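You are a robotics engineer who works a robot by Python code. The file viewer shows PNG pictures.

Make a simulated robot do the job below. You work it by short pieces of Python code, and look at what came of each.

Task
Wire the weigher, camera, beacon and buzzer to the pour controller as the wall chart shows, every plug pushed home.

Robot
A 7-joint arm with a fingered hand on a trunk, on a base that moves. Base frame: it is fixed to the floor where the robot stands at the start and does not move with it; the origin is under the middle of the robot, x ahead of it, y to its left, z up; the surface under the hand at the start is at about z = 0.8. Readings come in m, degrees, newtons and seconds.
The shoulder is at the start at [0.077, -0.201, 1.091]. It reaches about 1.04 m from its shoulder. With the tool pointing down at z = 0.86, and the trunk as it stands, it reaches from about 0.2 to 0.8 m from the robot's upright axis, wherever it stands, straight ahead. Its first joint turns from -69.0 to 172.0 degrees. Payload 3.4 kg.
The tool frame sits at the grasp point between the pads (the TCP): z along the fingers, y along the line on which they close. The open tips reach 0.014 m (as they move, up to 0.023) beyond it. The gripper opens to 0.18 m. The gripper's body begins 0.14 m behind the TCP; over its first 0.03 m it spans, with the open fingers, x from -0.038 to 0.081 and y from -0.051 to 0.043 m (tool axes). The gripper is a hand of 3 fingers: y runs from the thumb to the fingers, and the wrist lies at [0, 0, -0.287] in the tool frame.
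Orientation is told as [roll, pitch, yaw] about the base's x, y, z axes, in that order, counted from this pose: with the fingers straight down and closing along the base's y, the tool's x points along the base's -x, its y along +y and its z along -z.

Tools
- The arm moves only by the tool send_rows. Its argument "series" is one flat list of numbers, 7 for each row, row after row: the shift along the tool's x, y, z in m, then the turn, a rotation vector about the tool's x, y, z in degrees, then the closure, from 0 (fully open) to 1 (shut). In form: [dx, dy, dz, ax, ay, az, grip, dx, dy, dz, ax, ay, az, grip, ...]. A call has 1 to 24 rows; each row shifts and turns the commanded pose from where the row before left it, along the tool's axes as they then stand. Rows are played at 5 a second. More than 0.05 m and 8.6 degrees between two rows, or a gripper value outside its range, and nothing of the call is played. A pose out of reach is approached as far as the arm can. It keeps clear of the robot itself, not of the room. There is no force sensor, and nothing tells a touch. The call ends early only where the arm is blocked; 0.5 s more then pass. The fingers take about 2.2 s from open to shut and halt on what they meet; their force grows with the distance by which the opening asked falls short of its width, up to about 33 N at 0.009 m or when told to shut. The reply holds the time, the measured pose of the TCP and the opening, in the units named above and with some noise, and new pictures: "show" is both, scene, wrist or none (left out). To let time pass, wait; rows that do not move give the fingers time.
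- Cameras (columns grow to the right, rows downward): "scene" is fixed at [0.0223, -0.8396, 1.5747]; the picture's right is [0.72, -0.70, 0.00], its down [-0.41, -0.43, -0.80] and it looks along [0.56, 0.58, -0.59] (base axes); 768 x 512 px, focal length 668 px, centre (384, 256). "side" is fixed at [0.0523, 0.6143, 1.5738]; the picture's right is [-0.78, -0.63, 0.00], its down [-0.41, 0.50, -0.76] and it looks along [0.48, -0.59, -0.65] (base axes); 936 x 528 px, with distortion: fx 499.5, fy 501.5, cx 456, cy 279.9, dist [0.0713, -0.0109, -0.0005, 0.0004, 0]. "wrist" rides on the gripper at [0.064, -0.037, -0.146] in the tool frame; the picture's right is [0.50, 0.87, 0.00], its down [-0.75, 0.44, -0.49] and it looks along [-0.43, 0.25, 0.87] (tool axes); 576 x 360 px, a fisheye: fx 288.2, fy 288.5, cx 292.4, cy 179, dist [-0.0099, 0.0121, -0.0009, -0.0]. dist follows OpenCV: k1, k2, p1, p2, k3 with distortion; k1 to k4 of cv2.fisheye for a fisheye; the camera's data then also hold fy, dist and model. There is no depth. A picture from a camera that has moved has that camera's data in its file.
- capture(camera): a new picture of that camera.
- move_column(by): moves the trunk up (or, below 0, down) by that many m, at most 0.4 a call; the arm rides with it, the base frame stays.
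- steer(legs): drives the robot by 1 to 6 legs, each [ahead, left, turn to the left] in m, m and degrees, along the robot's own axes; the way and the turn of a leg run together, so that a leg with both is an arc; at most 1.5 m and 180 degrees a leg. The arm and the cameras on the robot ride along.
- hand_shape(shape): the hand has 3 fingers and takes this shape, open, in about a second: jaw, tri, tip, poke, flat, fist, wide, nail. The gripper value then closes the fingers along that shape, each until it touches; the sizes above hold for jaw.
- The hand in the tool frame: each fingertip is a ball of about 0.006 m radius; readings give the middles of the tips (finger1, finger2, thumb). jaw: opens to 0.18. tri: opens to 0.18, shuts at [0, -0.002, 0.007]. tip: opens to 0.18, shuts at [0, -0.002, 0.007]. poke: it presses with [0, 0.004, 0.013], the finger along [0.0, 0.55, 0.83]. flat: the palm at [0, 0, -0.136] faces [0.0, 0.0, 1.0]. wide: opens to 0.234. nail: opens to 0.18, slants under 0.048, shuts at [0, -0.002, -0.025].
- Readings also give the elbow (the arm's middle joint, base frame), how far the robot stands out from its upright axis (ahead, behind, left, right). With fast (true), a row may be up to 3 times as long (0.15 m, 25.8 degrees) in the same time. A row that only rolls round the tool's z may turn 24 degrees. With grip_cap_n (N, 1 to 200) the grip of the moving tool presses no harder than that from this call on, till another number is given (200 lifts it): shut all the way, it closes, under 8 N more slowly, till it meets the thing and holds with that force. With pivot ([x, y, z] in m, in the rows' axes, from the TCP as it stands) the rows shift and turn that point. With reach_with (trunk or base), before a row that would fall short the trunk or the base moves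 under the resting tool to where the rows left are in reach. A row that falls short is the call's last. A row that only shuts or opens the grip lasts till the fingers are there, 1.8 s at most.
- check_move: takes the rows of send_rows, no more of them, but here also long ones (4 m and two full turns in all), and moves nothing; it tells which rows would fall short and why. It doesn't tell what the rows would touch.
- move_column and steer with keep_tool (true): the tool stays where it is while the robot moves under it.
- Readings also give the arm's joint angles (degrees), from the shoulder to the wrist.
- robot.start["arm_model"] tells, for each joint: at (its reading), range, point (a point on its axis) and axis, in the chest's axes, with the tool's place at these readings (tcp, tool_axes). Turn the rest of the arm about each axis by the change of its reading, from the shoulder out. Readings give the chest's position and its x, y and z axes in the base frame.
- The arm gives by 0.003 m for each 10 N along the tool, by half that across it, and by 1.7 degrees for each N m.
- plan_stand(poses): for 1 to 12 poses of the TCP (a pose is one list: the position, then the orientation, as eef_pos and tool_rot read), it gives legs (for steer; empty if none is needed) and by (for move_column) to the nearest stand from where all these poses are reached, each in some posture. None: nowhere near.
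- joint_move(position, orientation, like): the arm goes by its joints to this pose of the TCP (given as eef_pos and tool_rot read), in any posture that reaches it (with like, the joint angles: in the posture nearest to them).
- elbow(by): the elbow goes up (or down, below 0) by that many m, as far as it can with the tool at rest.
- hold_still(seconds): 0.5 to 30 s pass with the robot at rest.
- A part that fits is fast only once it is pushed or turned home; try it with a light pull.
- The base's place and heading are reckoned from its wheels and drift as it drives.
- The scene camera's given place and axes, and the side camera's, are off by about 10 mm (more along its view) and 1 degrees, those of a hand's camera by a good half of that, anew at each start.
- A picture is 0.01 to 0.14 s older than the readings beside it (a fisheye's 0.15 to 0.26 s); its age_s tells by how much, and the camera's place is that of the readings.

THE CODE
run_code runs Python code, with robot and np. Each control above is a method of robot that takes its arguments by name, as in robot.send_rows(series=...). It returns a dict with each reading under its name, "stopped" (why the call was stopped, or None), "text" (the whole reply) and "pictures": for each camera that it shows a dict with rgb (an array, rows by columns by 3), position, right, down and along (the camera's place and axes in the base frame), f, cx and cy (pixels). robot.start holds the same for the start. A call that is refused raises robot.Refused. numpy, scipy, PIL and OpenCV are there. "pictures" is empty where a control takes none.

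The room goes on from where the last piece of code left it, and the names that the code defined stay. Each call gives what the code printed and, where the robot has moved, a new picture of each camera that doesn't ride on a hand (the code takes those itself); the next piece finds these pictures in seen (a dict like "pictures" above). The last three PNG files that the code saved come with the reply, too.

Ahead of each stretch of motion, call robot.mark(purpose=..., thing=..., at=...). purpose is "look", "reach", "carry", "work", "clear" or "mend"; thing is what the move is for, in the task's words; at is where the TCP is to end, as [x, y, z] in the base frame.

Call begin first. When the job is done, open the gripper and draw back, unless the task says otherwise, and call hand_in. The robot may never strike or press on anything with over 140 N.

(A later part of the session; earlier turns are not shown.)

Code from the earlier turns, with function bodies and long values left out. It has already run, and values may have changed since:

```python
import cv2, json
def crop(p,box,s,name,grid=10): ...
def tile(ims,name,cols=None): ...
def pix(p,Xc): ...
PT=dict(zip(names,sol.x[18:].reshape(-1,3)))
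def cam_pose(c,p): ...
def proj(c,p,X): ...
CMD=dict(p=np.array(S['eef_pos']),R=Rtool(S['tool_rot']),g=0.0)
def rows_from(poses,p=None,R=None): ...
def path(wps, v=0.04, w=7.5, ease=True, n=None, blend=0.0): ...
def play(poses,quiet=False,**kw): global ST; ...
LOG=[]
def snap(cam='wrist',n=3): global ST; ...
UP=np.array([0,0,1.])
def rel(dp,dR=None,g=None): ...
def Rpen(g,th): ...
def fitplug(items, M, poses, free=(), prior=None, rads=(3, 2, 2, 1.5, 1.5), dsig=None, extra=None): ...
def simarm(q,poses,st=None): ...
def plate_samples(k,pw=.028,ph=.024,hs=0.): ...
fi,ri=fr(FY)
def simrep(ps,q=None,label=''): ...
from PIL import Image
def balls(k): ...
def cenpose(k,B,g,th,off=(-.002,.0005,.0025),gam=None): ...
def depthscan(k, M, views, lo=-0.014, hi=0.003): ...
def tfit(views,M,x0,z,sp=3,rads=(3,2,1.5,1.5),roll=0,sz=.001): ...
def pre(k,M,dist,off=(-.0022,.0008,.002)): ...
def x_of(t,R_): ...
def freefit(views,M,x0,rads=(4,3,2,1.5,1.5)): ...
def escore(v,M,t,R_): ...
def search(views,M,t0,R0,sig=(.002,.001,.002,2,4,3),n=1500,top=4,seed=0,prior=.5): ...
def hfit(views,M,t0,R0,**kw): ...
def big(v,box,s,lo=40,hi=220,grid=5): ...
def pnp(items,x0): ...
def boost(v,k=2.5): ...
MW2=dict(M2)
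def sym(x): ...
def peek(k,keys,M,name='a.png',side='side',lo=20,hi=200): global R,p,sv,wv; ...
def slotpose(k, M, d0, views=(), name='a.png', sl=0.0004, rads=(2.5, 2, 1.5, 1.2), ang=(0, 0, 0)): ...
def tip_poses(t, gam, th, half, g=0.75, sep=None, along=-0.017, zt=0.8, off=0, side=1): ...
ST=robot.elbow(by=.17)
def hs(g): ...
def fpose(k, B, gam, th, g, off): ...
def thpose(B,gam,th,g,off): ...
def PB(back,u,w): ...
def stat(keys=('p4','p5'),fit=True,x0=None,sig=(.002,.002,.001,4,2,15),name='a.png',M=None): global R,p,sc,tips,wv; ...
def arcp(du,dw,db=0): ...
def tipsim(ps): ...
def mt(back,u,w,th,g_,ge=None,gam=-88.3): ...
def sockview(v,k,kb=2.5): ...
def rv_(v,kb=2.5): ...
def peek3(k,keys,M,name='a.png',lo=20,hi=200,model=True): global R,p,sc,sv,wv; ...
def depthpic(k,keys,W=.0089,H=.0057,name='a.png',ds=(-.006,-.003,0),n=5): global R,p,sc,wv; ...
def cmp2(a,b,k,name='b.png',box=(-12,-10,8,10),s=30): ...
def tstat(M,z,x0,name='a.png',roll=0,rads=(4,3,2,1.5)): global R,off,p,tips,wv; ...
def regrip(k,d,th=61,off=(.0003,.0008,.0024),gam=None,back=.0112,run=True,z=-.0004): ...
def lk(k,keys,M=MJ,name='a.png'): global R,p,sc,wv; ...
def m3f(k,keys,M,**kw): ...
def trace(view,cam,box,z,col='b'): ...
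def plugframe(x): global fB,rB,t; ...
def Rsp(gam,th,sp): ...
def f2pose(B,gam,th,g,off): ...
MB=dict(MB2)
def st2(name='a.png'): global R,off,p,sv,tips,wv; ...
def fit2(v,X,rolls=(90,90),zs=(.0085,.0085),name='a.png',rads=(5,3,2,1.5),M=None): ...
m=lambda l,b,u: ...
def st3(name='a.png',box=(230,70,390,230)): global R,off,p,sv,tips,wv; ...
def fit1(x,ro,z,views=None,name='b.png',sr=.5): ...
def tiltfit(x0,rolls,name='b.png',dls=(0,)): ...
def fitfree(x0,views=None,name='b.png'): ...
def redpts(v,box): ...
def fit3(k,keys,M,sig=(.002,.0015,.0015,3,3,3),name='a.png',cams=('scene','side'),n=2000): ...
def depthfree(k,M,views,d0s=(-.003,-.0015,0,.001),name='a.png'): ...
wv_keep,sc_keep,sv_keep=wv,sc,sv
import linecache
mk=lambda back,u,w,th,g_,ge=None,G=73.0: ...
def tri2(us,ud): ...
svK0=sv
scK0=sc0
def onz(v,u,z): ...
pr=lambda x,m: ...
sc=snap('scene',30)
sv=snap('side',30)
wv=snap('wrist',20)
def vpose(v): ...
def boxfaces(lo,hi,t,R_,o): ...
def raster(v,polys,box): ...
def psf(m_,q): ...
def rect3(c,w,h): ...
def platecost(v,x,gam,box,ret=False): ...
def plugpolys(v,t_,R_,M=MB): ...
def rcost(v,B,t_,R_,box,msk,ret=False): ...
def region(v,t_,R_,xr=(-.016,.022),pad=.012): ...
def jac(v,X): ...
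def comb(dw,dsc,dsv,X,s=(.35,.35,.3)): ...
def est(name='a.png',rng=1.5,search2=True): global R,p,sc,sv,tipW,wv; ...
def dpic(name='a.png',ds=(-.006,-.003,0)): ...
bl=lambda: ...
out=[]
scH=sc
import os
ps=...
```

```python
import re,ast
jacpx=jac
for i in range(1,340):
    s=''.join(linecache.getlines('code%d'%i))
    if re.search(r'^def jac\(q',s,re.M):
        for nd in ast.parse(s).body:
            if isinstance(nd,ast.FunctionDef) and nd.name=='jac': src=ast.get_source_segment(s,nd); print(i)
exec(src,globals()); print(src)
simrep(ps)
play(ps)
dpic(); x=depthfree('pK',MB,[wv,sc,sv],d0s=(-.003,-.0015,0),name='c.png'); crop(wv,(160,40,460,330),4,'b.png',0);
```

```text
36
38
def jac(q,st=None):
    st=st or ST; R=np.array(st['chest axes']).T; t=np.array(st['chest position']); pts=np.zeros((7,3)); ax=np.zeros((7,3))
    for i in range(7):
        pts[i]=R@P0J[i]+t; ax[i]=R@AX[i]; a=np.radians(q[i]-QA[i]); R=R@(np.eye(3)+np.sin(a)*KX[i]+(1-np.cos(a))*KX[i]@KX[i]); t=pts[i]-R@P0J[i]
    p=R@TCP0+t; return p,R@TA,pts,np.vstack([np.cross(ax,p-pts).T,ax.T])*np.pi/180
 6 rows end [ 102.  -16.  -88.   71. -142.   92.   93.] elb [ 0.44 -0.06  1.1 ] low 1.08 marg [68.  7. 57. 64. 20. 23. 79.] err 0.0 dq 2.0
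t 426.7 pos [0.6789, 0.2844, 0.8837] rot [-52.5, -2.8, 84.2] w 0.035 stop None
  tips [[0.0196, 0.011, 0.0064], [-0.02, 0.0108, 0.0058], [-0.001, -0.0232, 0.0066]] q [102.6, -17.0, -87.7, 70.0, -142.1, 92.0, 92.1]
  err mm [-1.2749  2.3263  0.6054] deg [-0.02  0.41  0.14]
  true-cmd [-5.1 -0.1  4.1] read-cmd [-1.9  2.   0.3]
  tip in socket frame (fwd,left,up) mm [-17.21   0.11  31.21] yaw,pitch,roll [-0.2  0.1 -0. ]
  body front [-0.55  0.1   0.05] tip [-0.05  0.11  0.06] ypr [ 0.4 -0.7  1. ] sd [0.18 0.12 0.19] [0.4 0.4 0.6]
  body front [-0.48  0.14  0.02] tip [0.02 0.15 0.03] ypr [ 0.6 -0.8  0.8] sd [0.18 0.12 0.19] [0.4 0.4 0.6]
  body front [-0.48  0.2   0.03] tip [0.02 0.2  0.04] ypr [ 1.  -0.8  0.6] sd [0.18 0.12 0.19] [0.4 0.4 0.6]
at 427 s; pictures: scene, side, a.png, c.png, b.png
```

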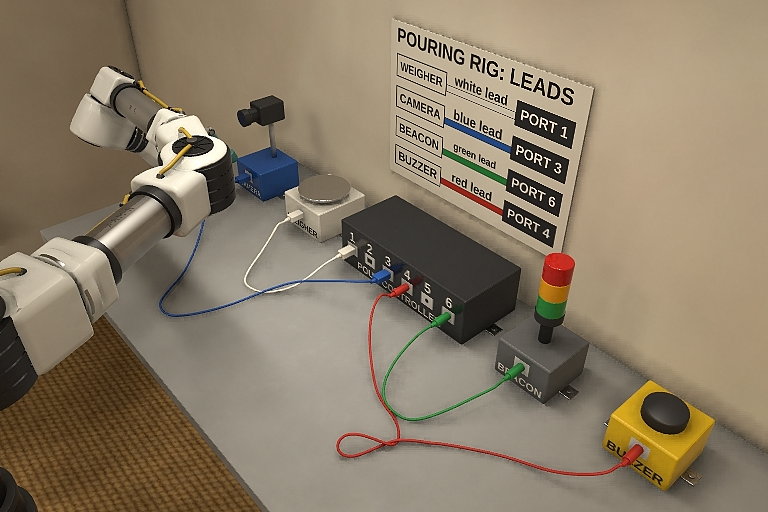

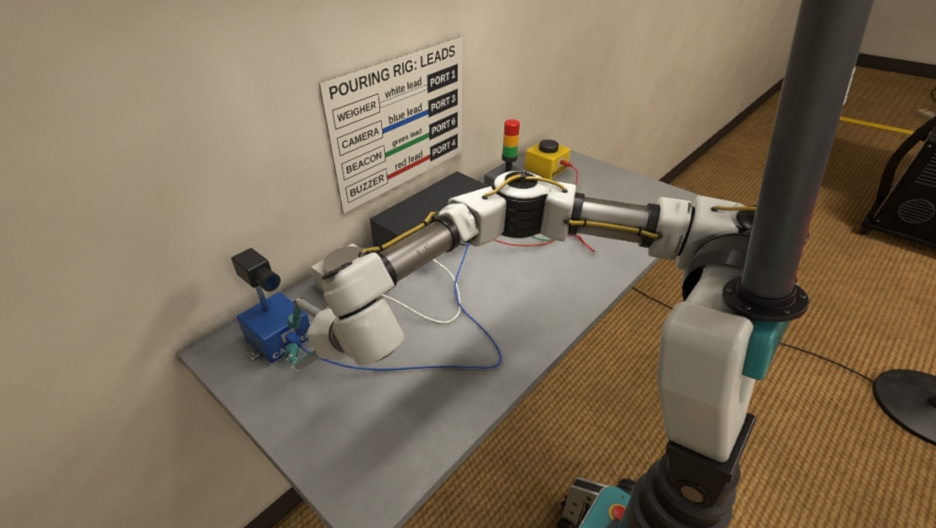

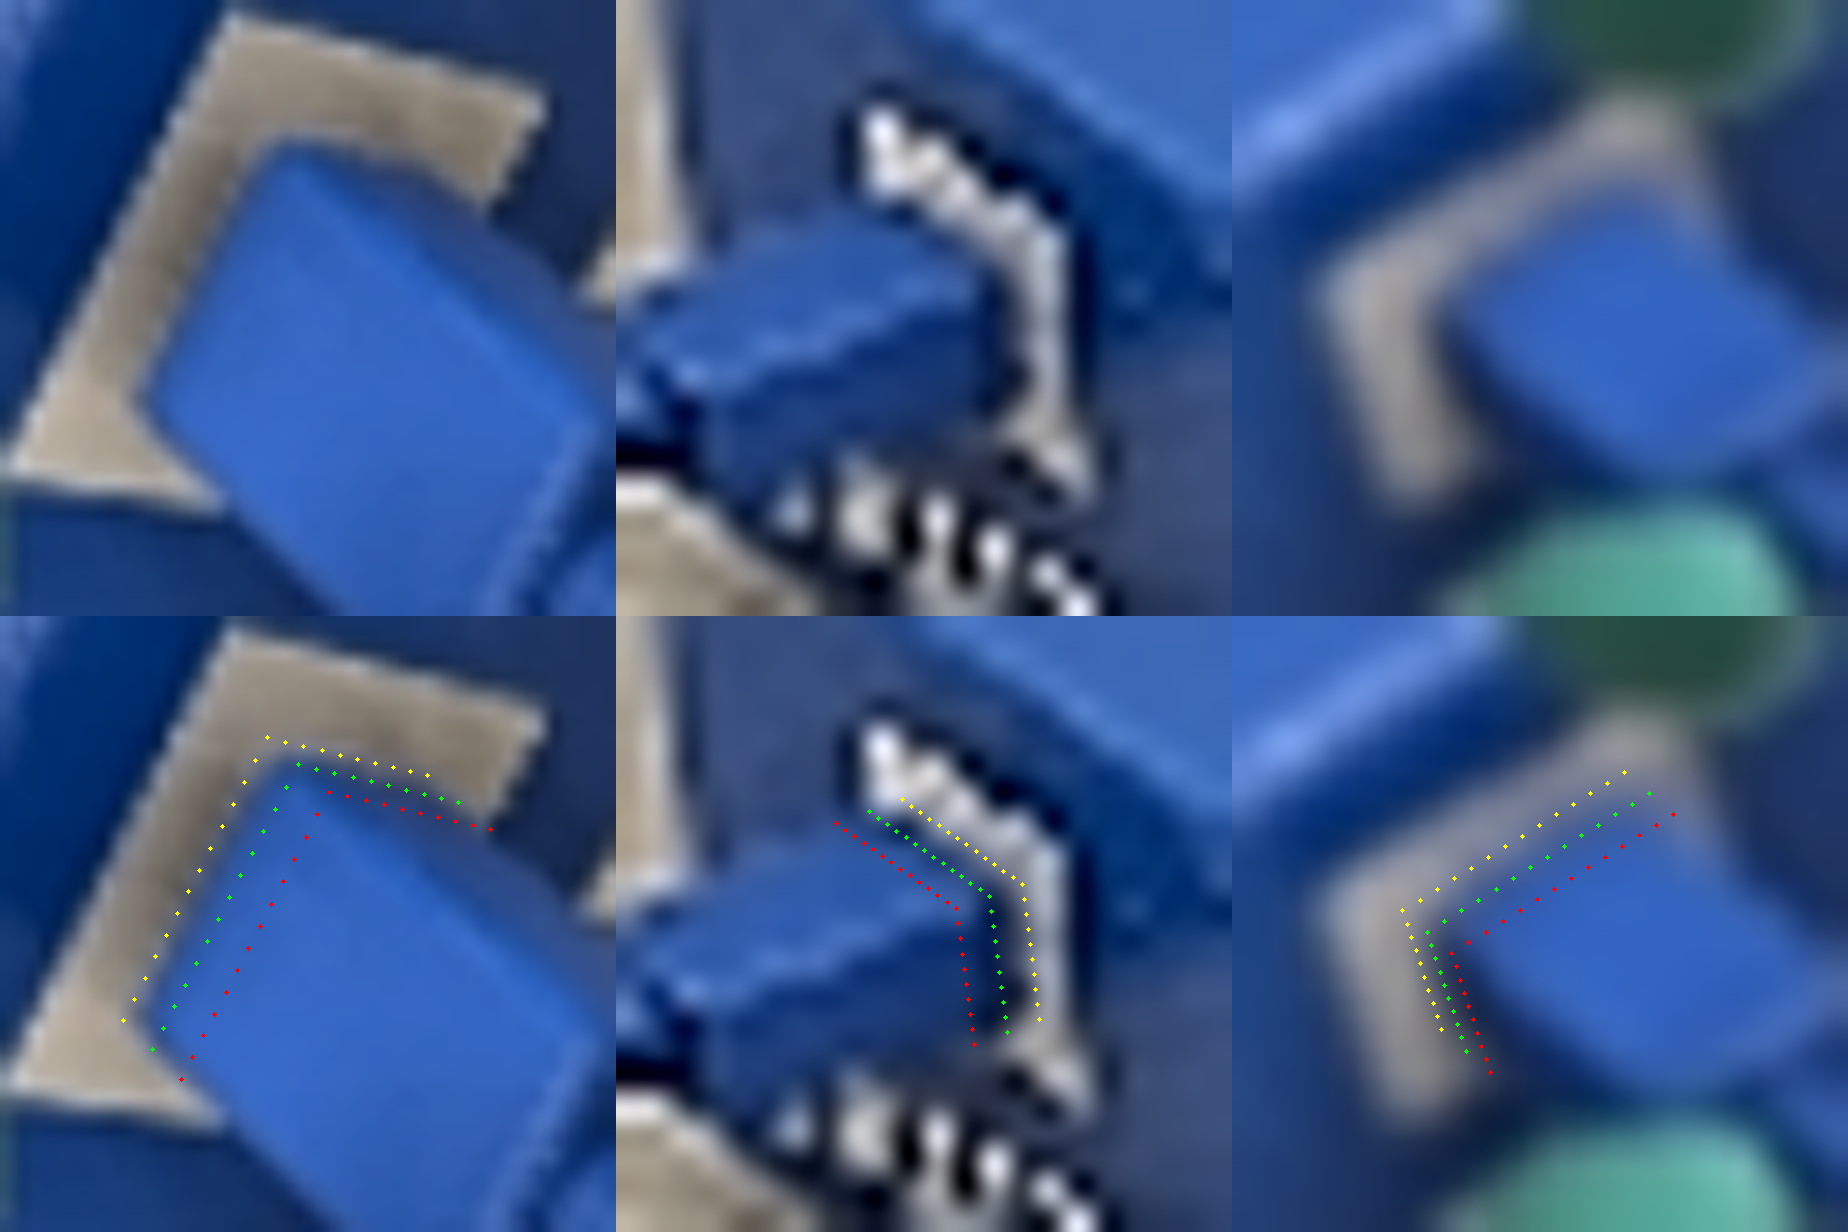

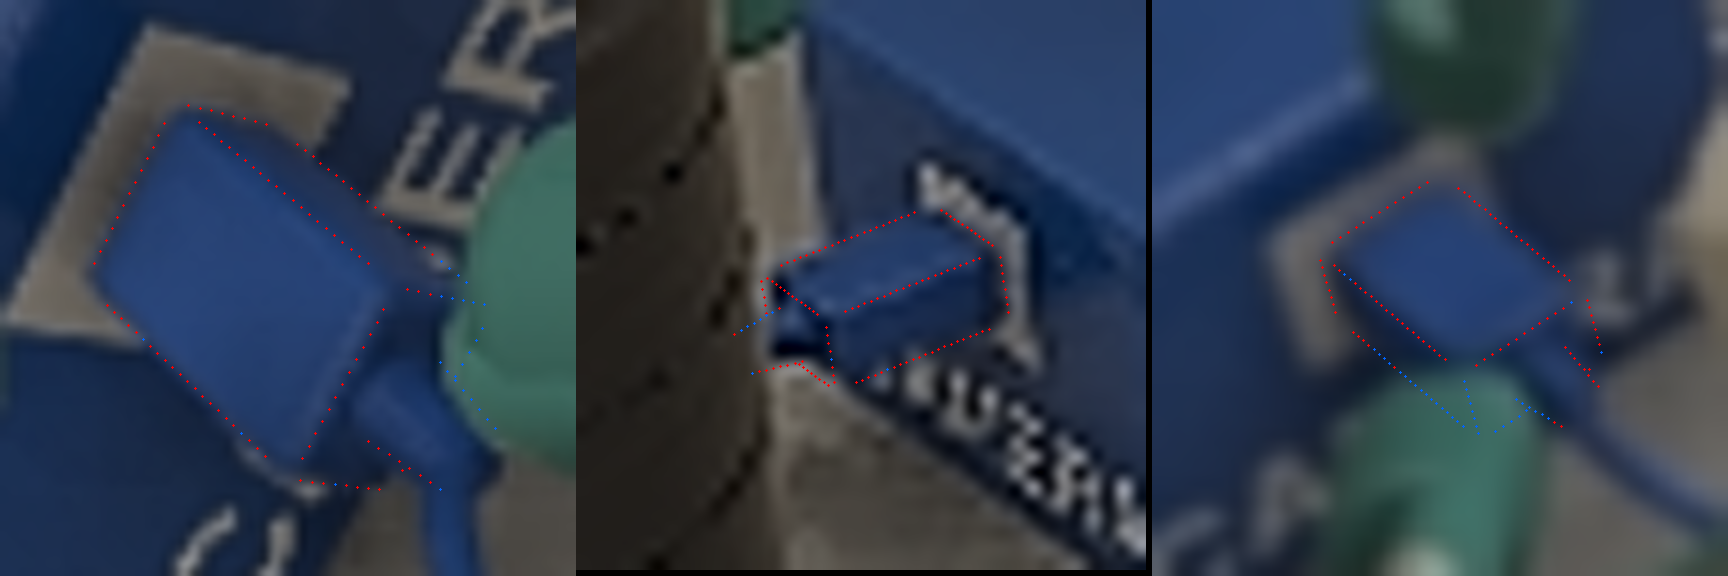

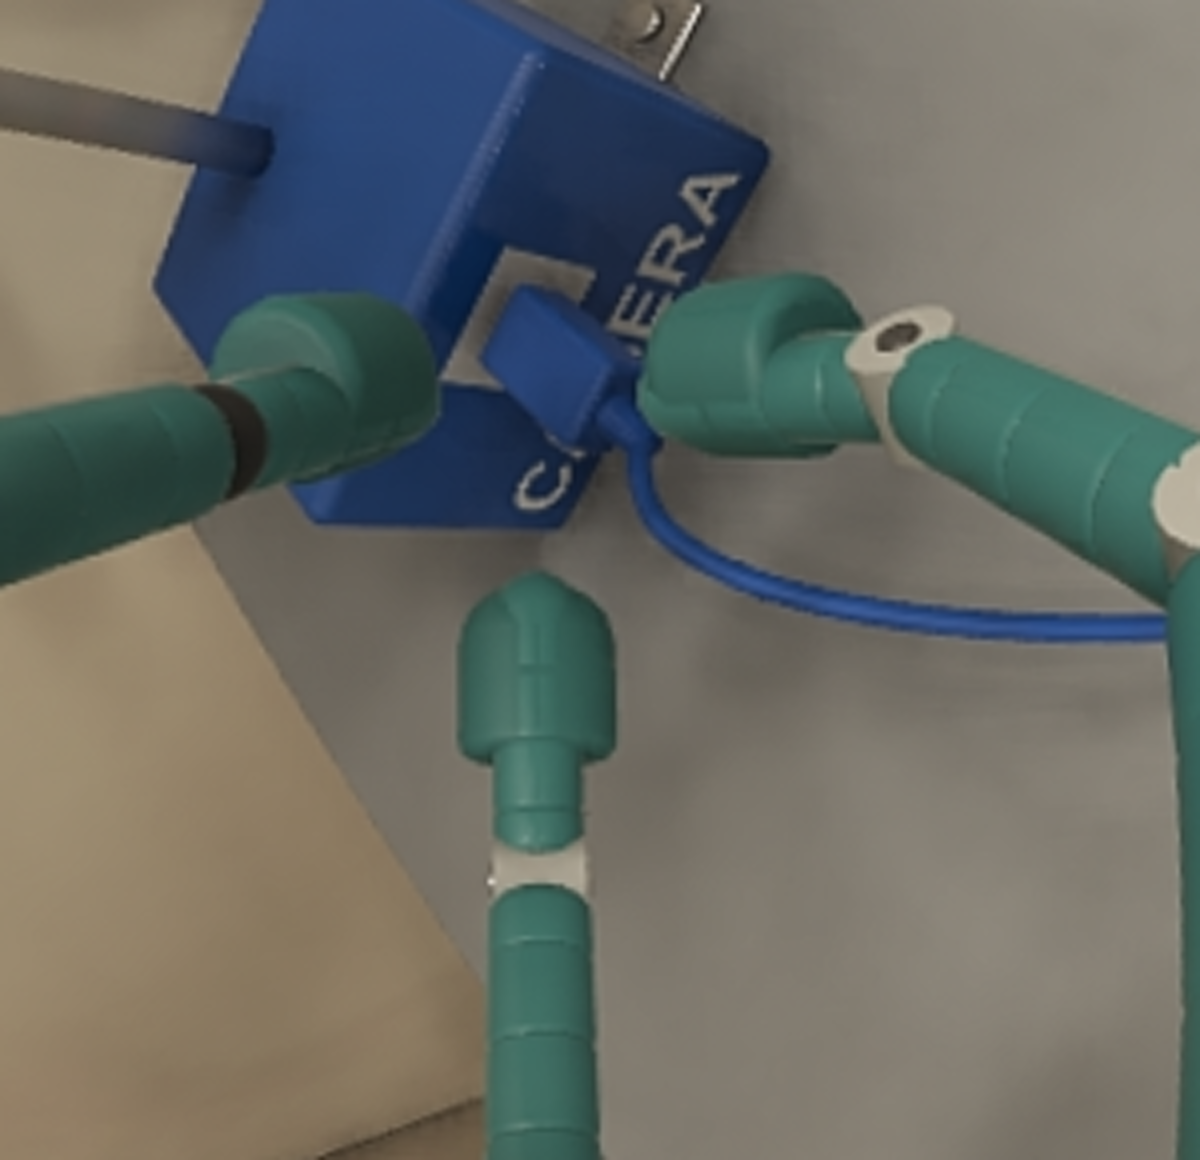

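```python
wps=[(np.array([.62,.275,.925]),Rpen(6,50),.66),(np.array([.54,.24,.97]),Rpen(22,46),.33),(np.array([.47,.19,1.0]),Rpen(36,43),0.)]
ps=path(wps,v=.027,w=6,blend=1.2); simrep(ps)
o=simarm(ST['joint angles'],ps)
lens=np.array([.736,.277,.987])
for a,b in zip(o,ps):
    th=b[0]+b[1]@np.array([0,-(.006+.09*(1-b[2])),.007]); print(a[0].round(),'elb',a[1][3].round(2),'wr',a[1][5].round(2),'thumb',th.round(3),round(float(np.linalg.norm(th-lens)),3))
r=robot.check_move(series=[float(x) for row in rows_from(ps) for x in row]); print(r['text'])
```

```text
12 rows end [ 110.   12.  -71.  119. -113.   90.   70.] elb [ 0.45 -0.25  1.16] low 1.1 marg [60.  8. 59. 25. 22. 22. 80.] err 0.0 dq 5.0
[ 103.  -15.  -88.   73. -142.   92.   92.] elb [ 0.44 -0.07  1.1 ] wr [0.44 0.29 1.06] thumb [0.693 0.279 0.904] 0.094
[ 104.  -13.  -87.   78. -140.   93.   90.] elb [ 0.45 -0.08  1.11] wr [0.43 0.28 1.08] thumb [0.68  0.278 0.917] 0.09
[ 106.  -11.  -86.   83. -137.   93.   88.] elb [ 0.45 -0.09  1.12] wr [0.41 0.26 1.1 ] thumb [0.662 0.277 0.935] 0.09
[ 107.   -8.  -84.   88. -134.   93.   86.] elb [ 0.45 -0.11  1.13] wr [0.4  0.24 1.11] thumb [0.645 0.275 0.952] 0.098
[ 108.   -5.  -82.   94. -132.   93.   84.] elb [ 0.46 -0.13  1.14] wr [0.38 0.22 1.13] thumb [0.629 0.271 0.97 ] 0.109
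[ 108.   -2.  -81.   99. -129.   93.   82.] elb [ 0.46 -0.15  1.14] wr [0.37 0.2  1.15] thumb [0.613 0.266 0.987] 0.124
[ 109.    0.  -79.  104. -126.   92.   80.] elb [ 0.46 -0.17  1.15] wr [0.36 0.17 1.16] thumb [0.597 0.261 1.003] 0.141
[ 109.    3.  -77.  108. -123.   92.   78.] elb [ 0.46 -0.19  1.15] wr [0.34 0.15 1.17] thumb [0.581 0.255 1.018] 0.16
[ 110.    6.  -75.  112. -120.   91.   75.] elb [ 0.46 -0.21  1.16] wr [0.33 0.13 1.19] thumb [0.565 0.248 1.032] 0.179
[ 110.    9.  -73.  116. -117.   91.   73.] elb [ 0.46 -0.23  1.16] wr [0.32 0.1  1.2 ] thumb [0.549 0.241 1.046] 0.199
[ 110.   11.  -71.  118. -114.   90.   71.] elb [ 0.46 -0.24  1.16] wr [0.31 0.08 1.21] thumb [0.537 0.236 1.056] 0.215
[ 110.   12.  -71.  119. -113.   90.   70.] elb [ 0.45 -0.25  1.16] wr [0.31 0.07 1.21] thumb [0.531 0.234 1.06 ] 0.222
every row is in reach
fingertips at the last pose, as now bent (base frame): [[0.478, 0.174, 0.99], [0.454, 0.207, 0.99], [0.486, 0.205, 1.013]]
at 427 s; pictures: scene, side
```

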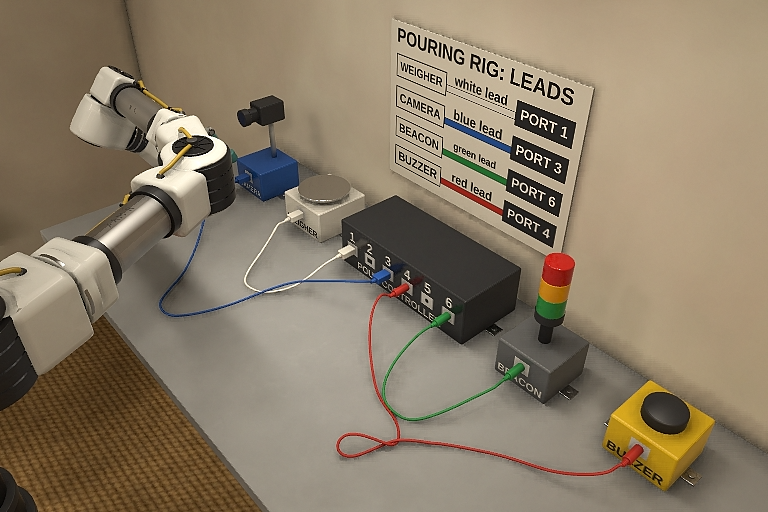

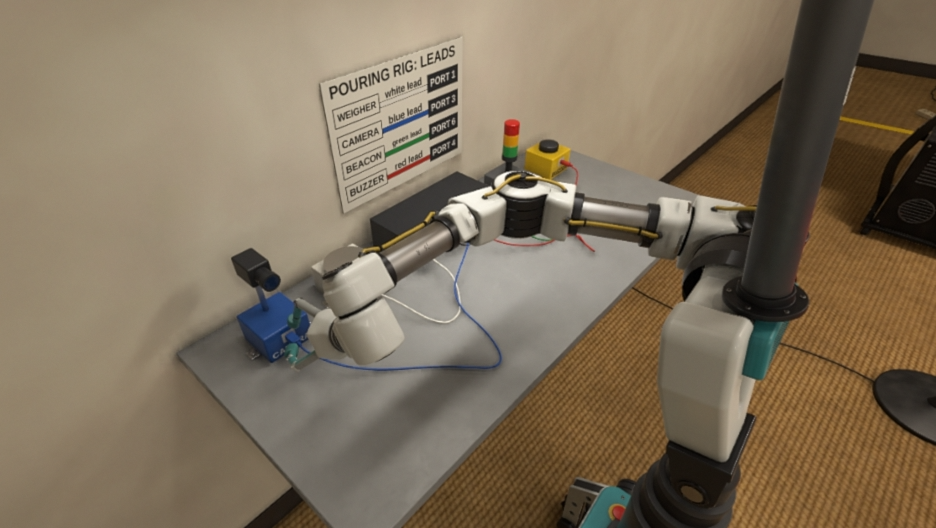

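```python
robot.mark(purpose='clear',thing='the wired rig',at=[.47,.19,1.0])
play(ps)
scF=snap('scene',24); svF=snap('side',24); wvF=snap('wrist',8)
out=[]
for k in ('pK','pW','p1','p3','p4','p6','pB','pZ'):
    u=proj('scene',scF,PT[k]-.008*fi)[0].round().astype(int); im=crop(scF,(u[0]-24,u[1]-22,u[0]+24,u[1]+22),10,None,0); cv2.putText(im,k,(5,25),0,.9,(255,255,0),2); out.append(im)
tile(out,'a.png',4)
crop(scF,(380,10,600,260),5,'b.png',0)
Image.fromarray(cv2.resize(wvF['rgb'],None,fx=3,fy=3,interpolation=cv2.INTER_CUBIC)).save('c.png')
```

```text
t 430.2 pos [0.4689, 0.19, 1.004] rot [-42.8, 0.0, 126.0] w 0.1799 stop None
  tips [[0.0841, 0.0478, 0.0086], [-0.0833, 0.0486, 0.0064], [-0.0006, -0.0957, 0.0069]] q [110.1, 10.7, -70.4, 118.2, -112.9, 90.8, 69.7]
  err mm [-1.1  0.   4. ] deg [-0.12  0.16  0.  ]
at 430 s; pictures: scene, side, a.png, b.png, c.png
```

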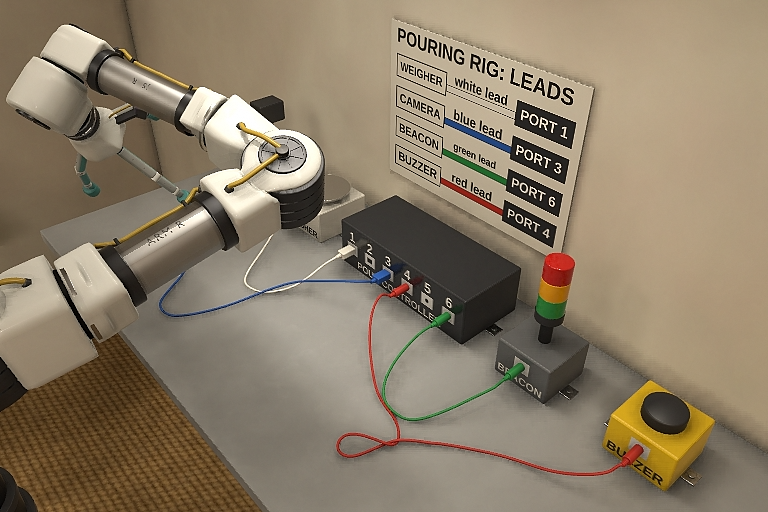

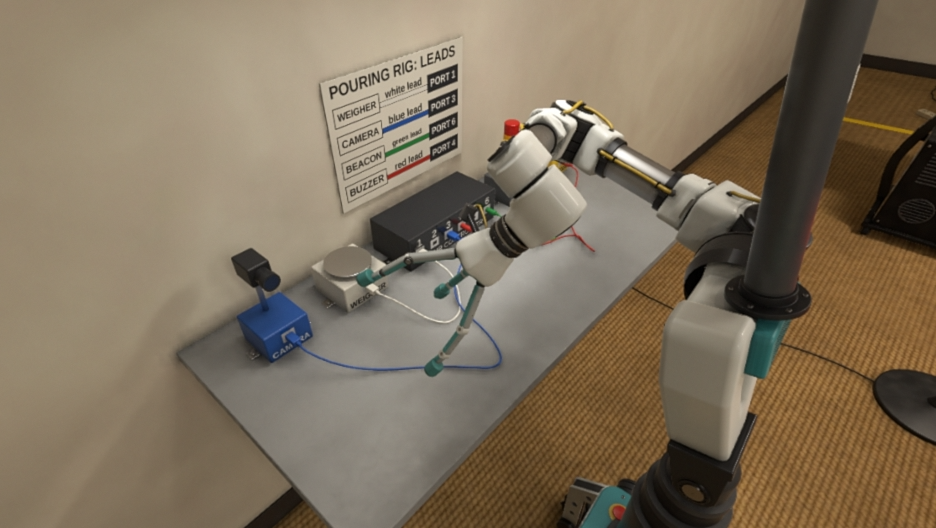

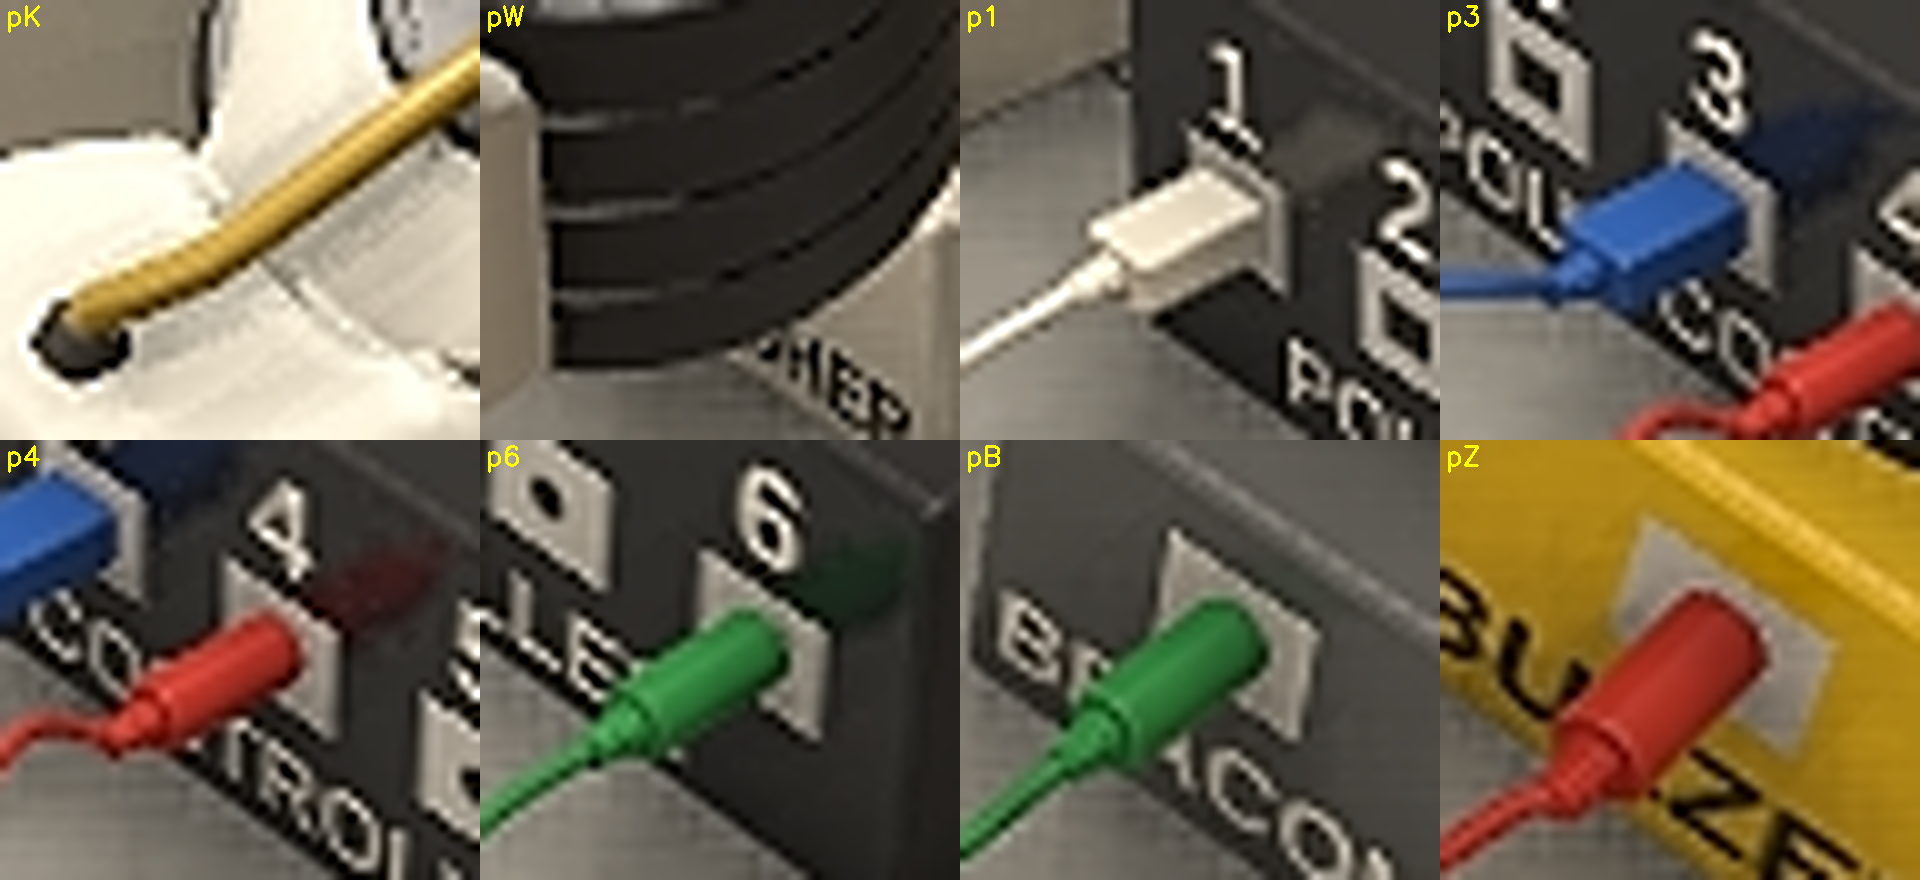

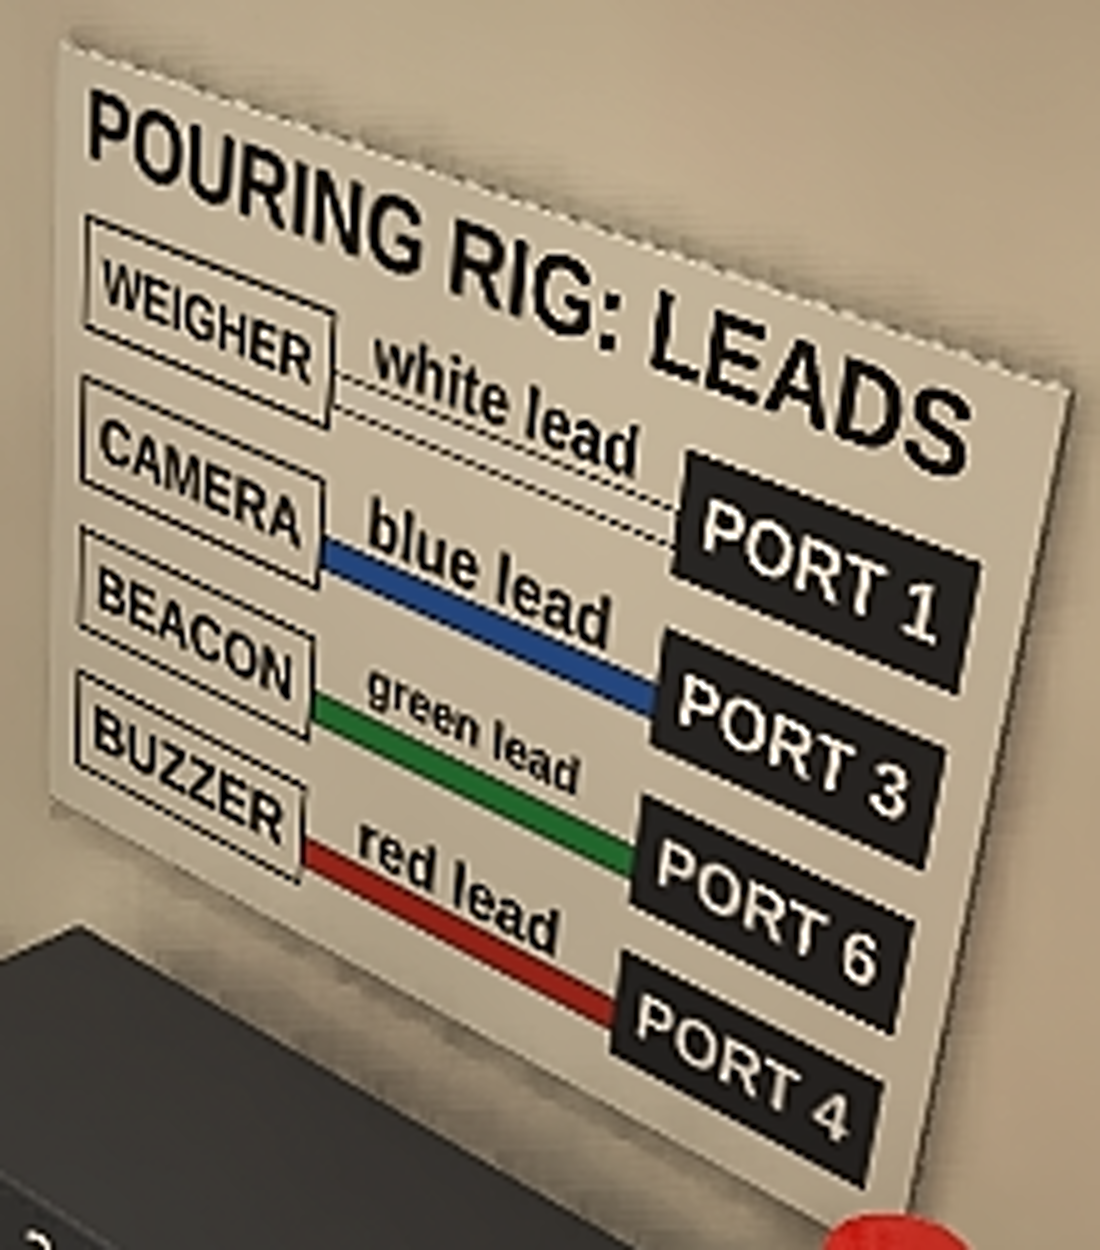

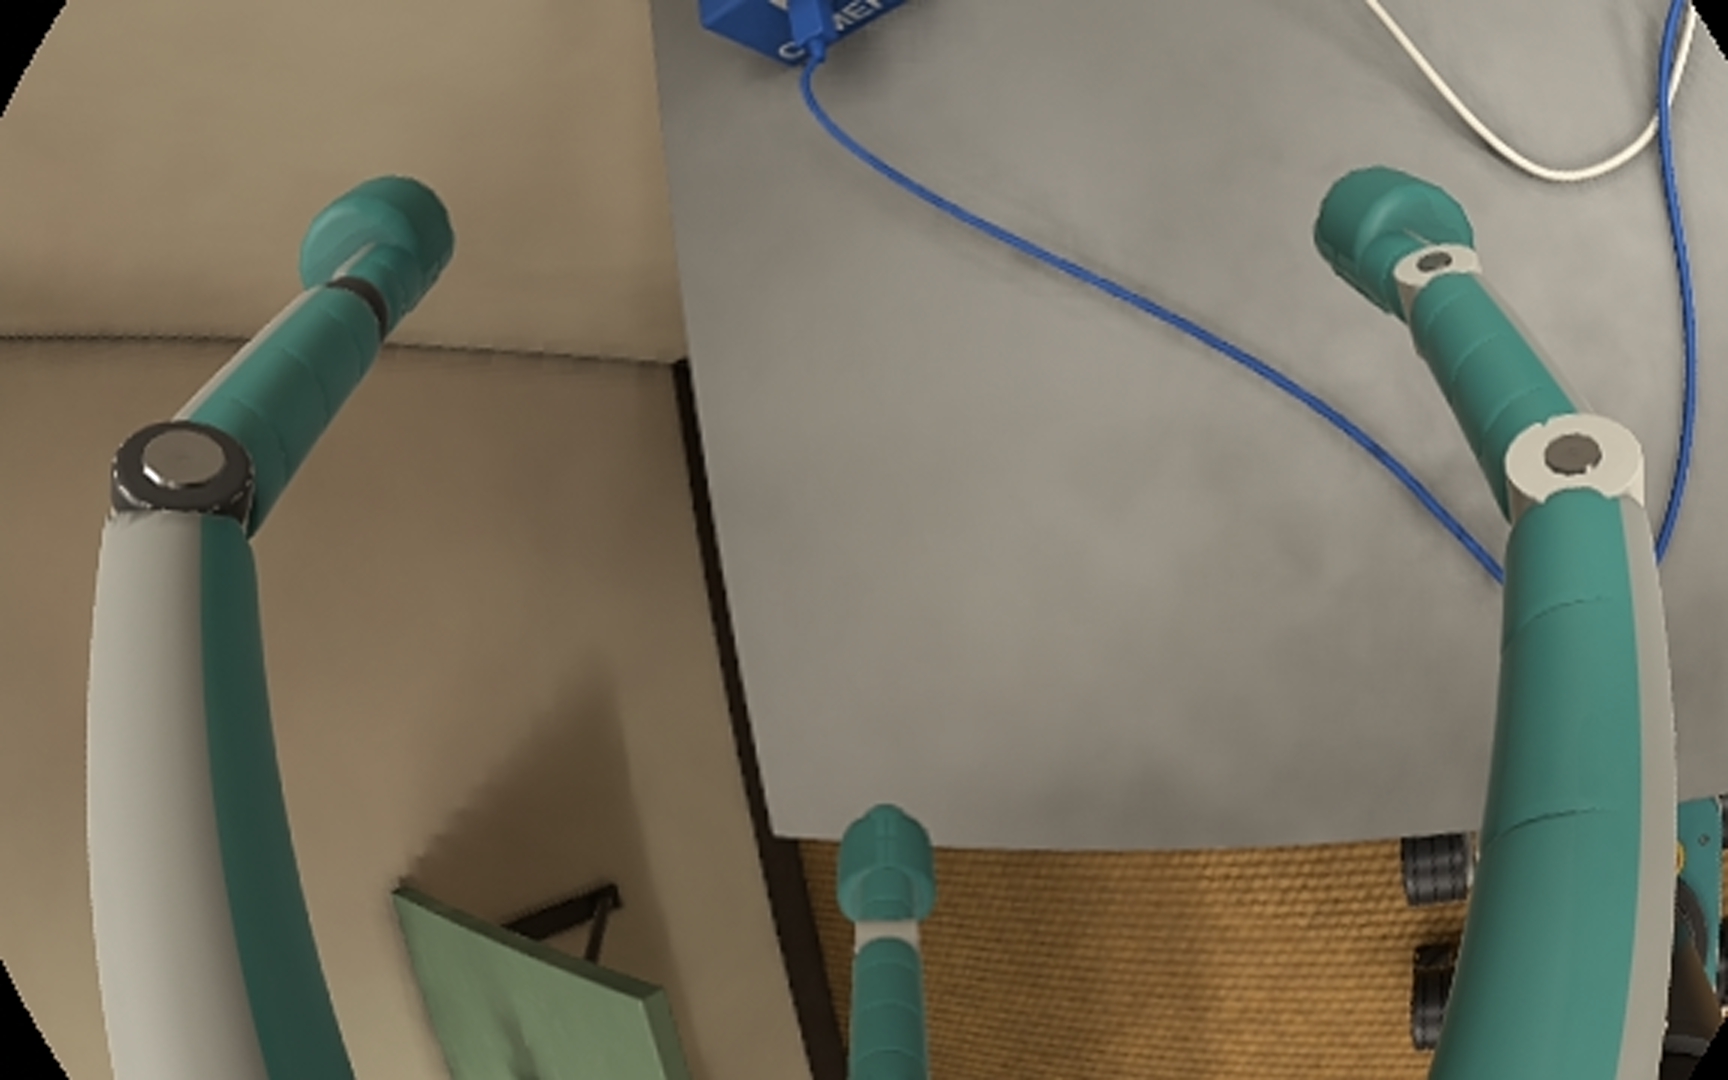

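```python
out=[]
for k,v0,v1 in (('pK',sv,svF),('pW',svK0,svF),('pW',scK0,sc)):
    u=proj(v1['cam'],v1,PT[k]-.01*fi)[0].round().astype(int); b=(u[0]-20,u[1]-18,u[0]+20,u[1]+18)
    out+=[crop(v0,b,8,None,0),crop(v1,b,8,None,0)]
for k in ('p1','p3','p4','p6','pB','pZ'):
    u=proj('scene',scF,PT[k]-.012*fi)[0].round().astype(int); b=(u[0]-20,u[1]-18,u[0]+20,u[1]+18)
    out.append(crop(np.clip(128+3*(scF['rgb'].astype(float)-scK0['rgb']),0,255).astype(np.uint8),b,8,None,0))
tile(out,'a.png',6)
s0=[v for v in LOG if v['cam']=='scene'][0]; d0=[v for v in LOG if v['cam']=='side'][0]
tile([s0['rgb'],scF['rgb']],'b.png'); tile([d0['rgb'],svF['rgb']],'c.png')
for k,M in (('pW',MW2),('p1',MW2),('p3',MB)):
    M2=dict(M); M2['l']=.0005
    V=[sockview(v,k,1.5) for v in ([dict(sc,rpose=cam_pose('scene',sc)),dict(svF)] if k=='pW' else [dict(scF),dict(svK0)])]
    pr=lambda x,m:np.r_[x[1]/.0003,x[2]/.0003,x[3]/1,x[4]/1,x[5]/1]
    Pp,_,sd,ims=fitplug([(v,0) for v in V],M2,[np.zeros(6)],prior=pr,rads=(2,1.5,1.2)); print(k,(Pp[0][:3]*1e3).round(2),(sd[0]*1e3).round(2))
```

```text
pW [ 0.38 -0.06 -0.39] 0.27
p1 [-0.34 -0.46 -0.09] 0.24
p3 [-0.76 -0.42  0.18] 0.24
at 430 s; pictures: a.png, b.png, c.png
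```

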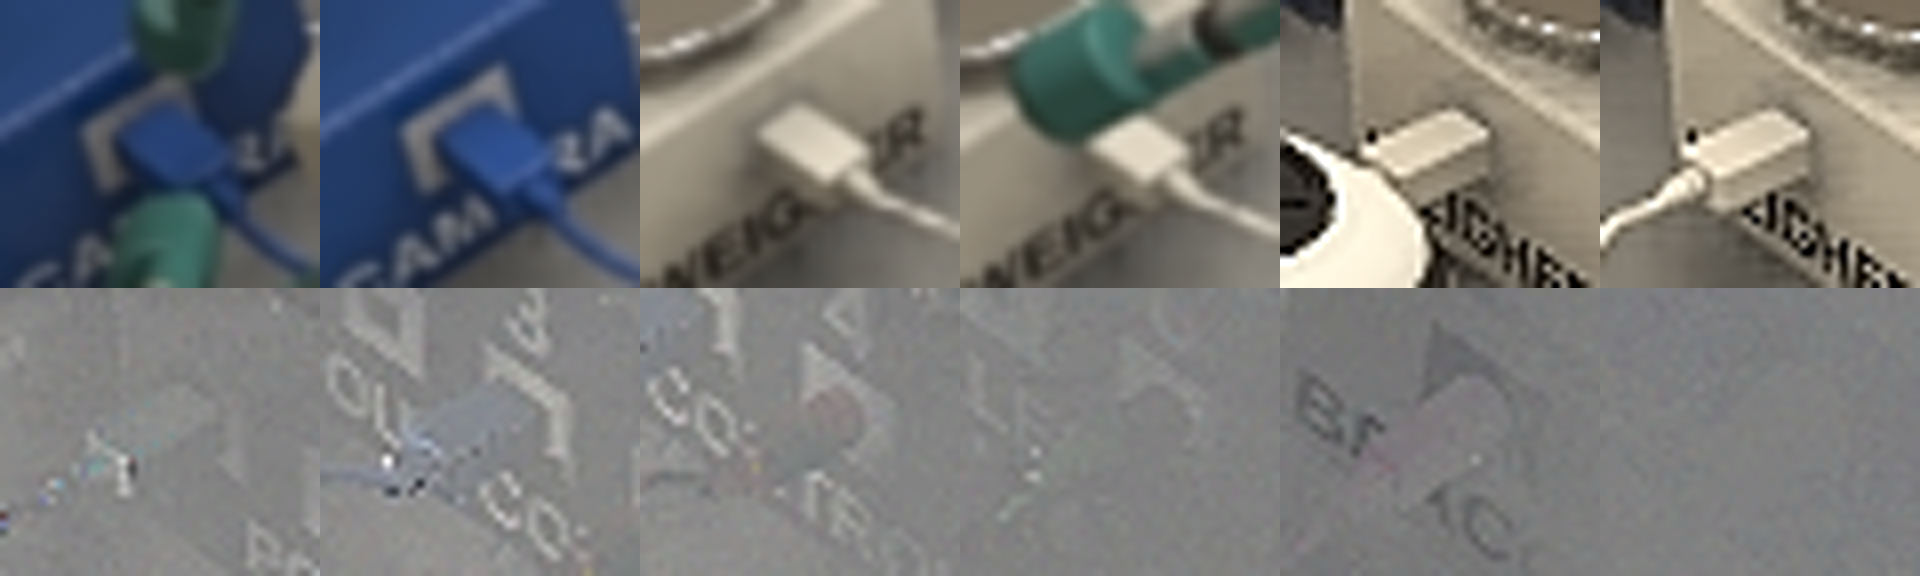

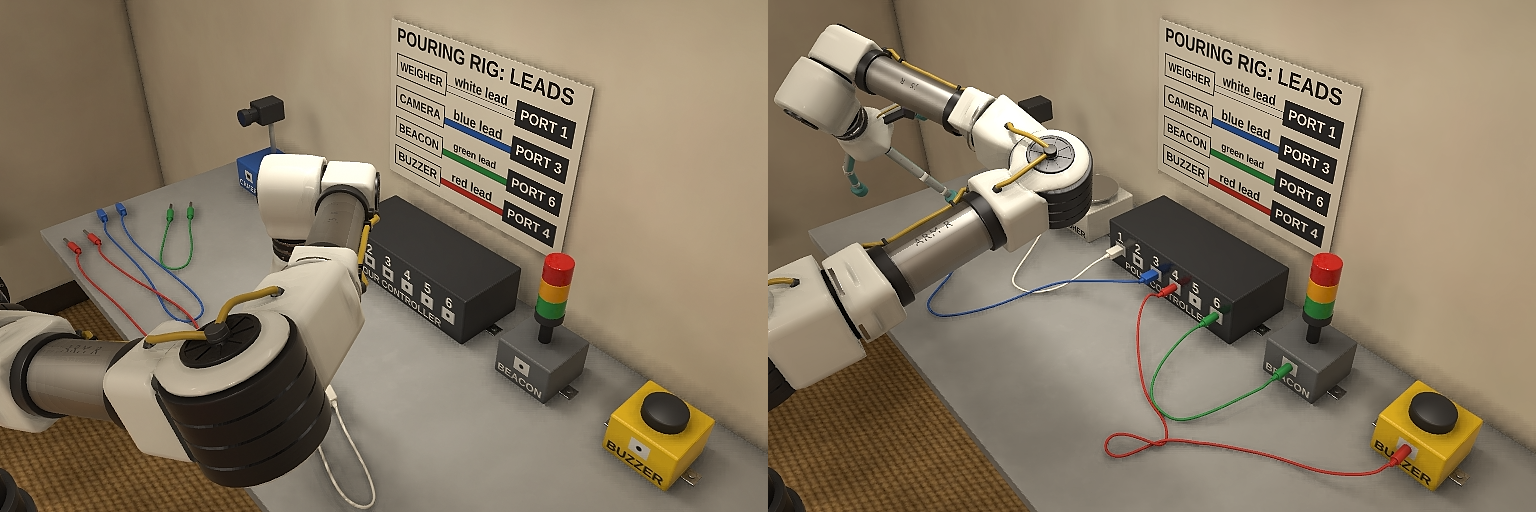

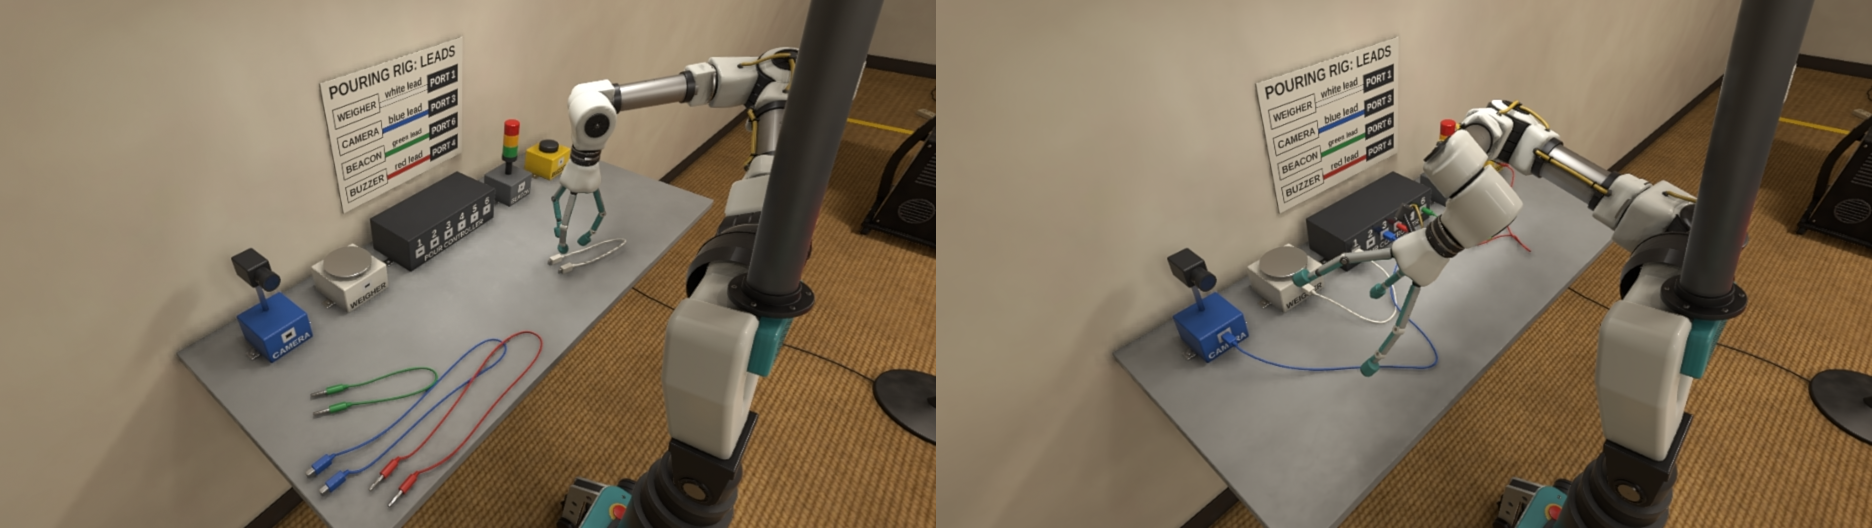

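Request:
hand_in()

```text
Handed in.
```

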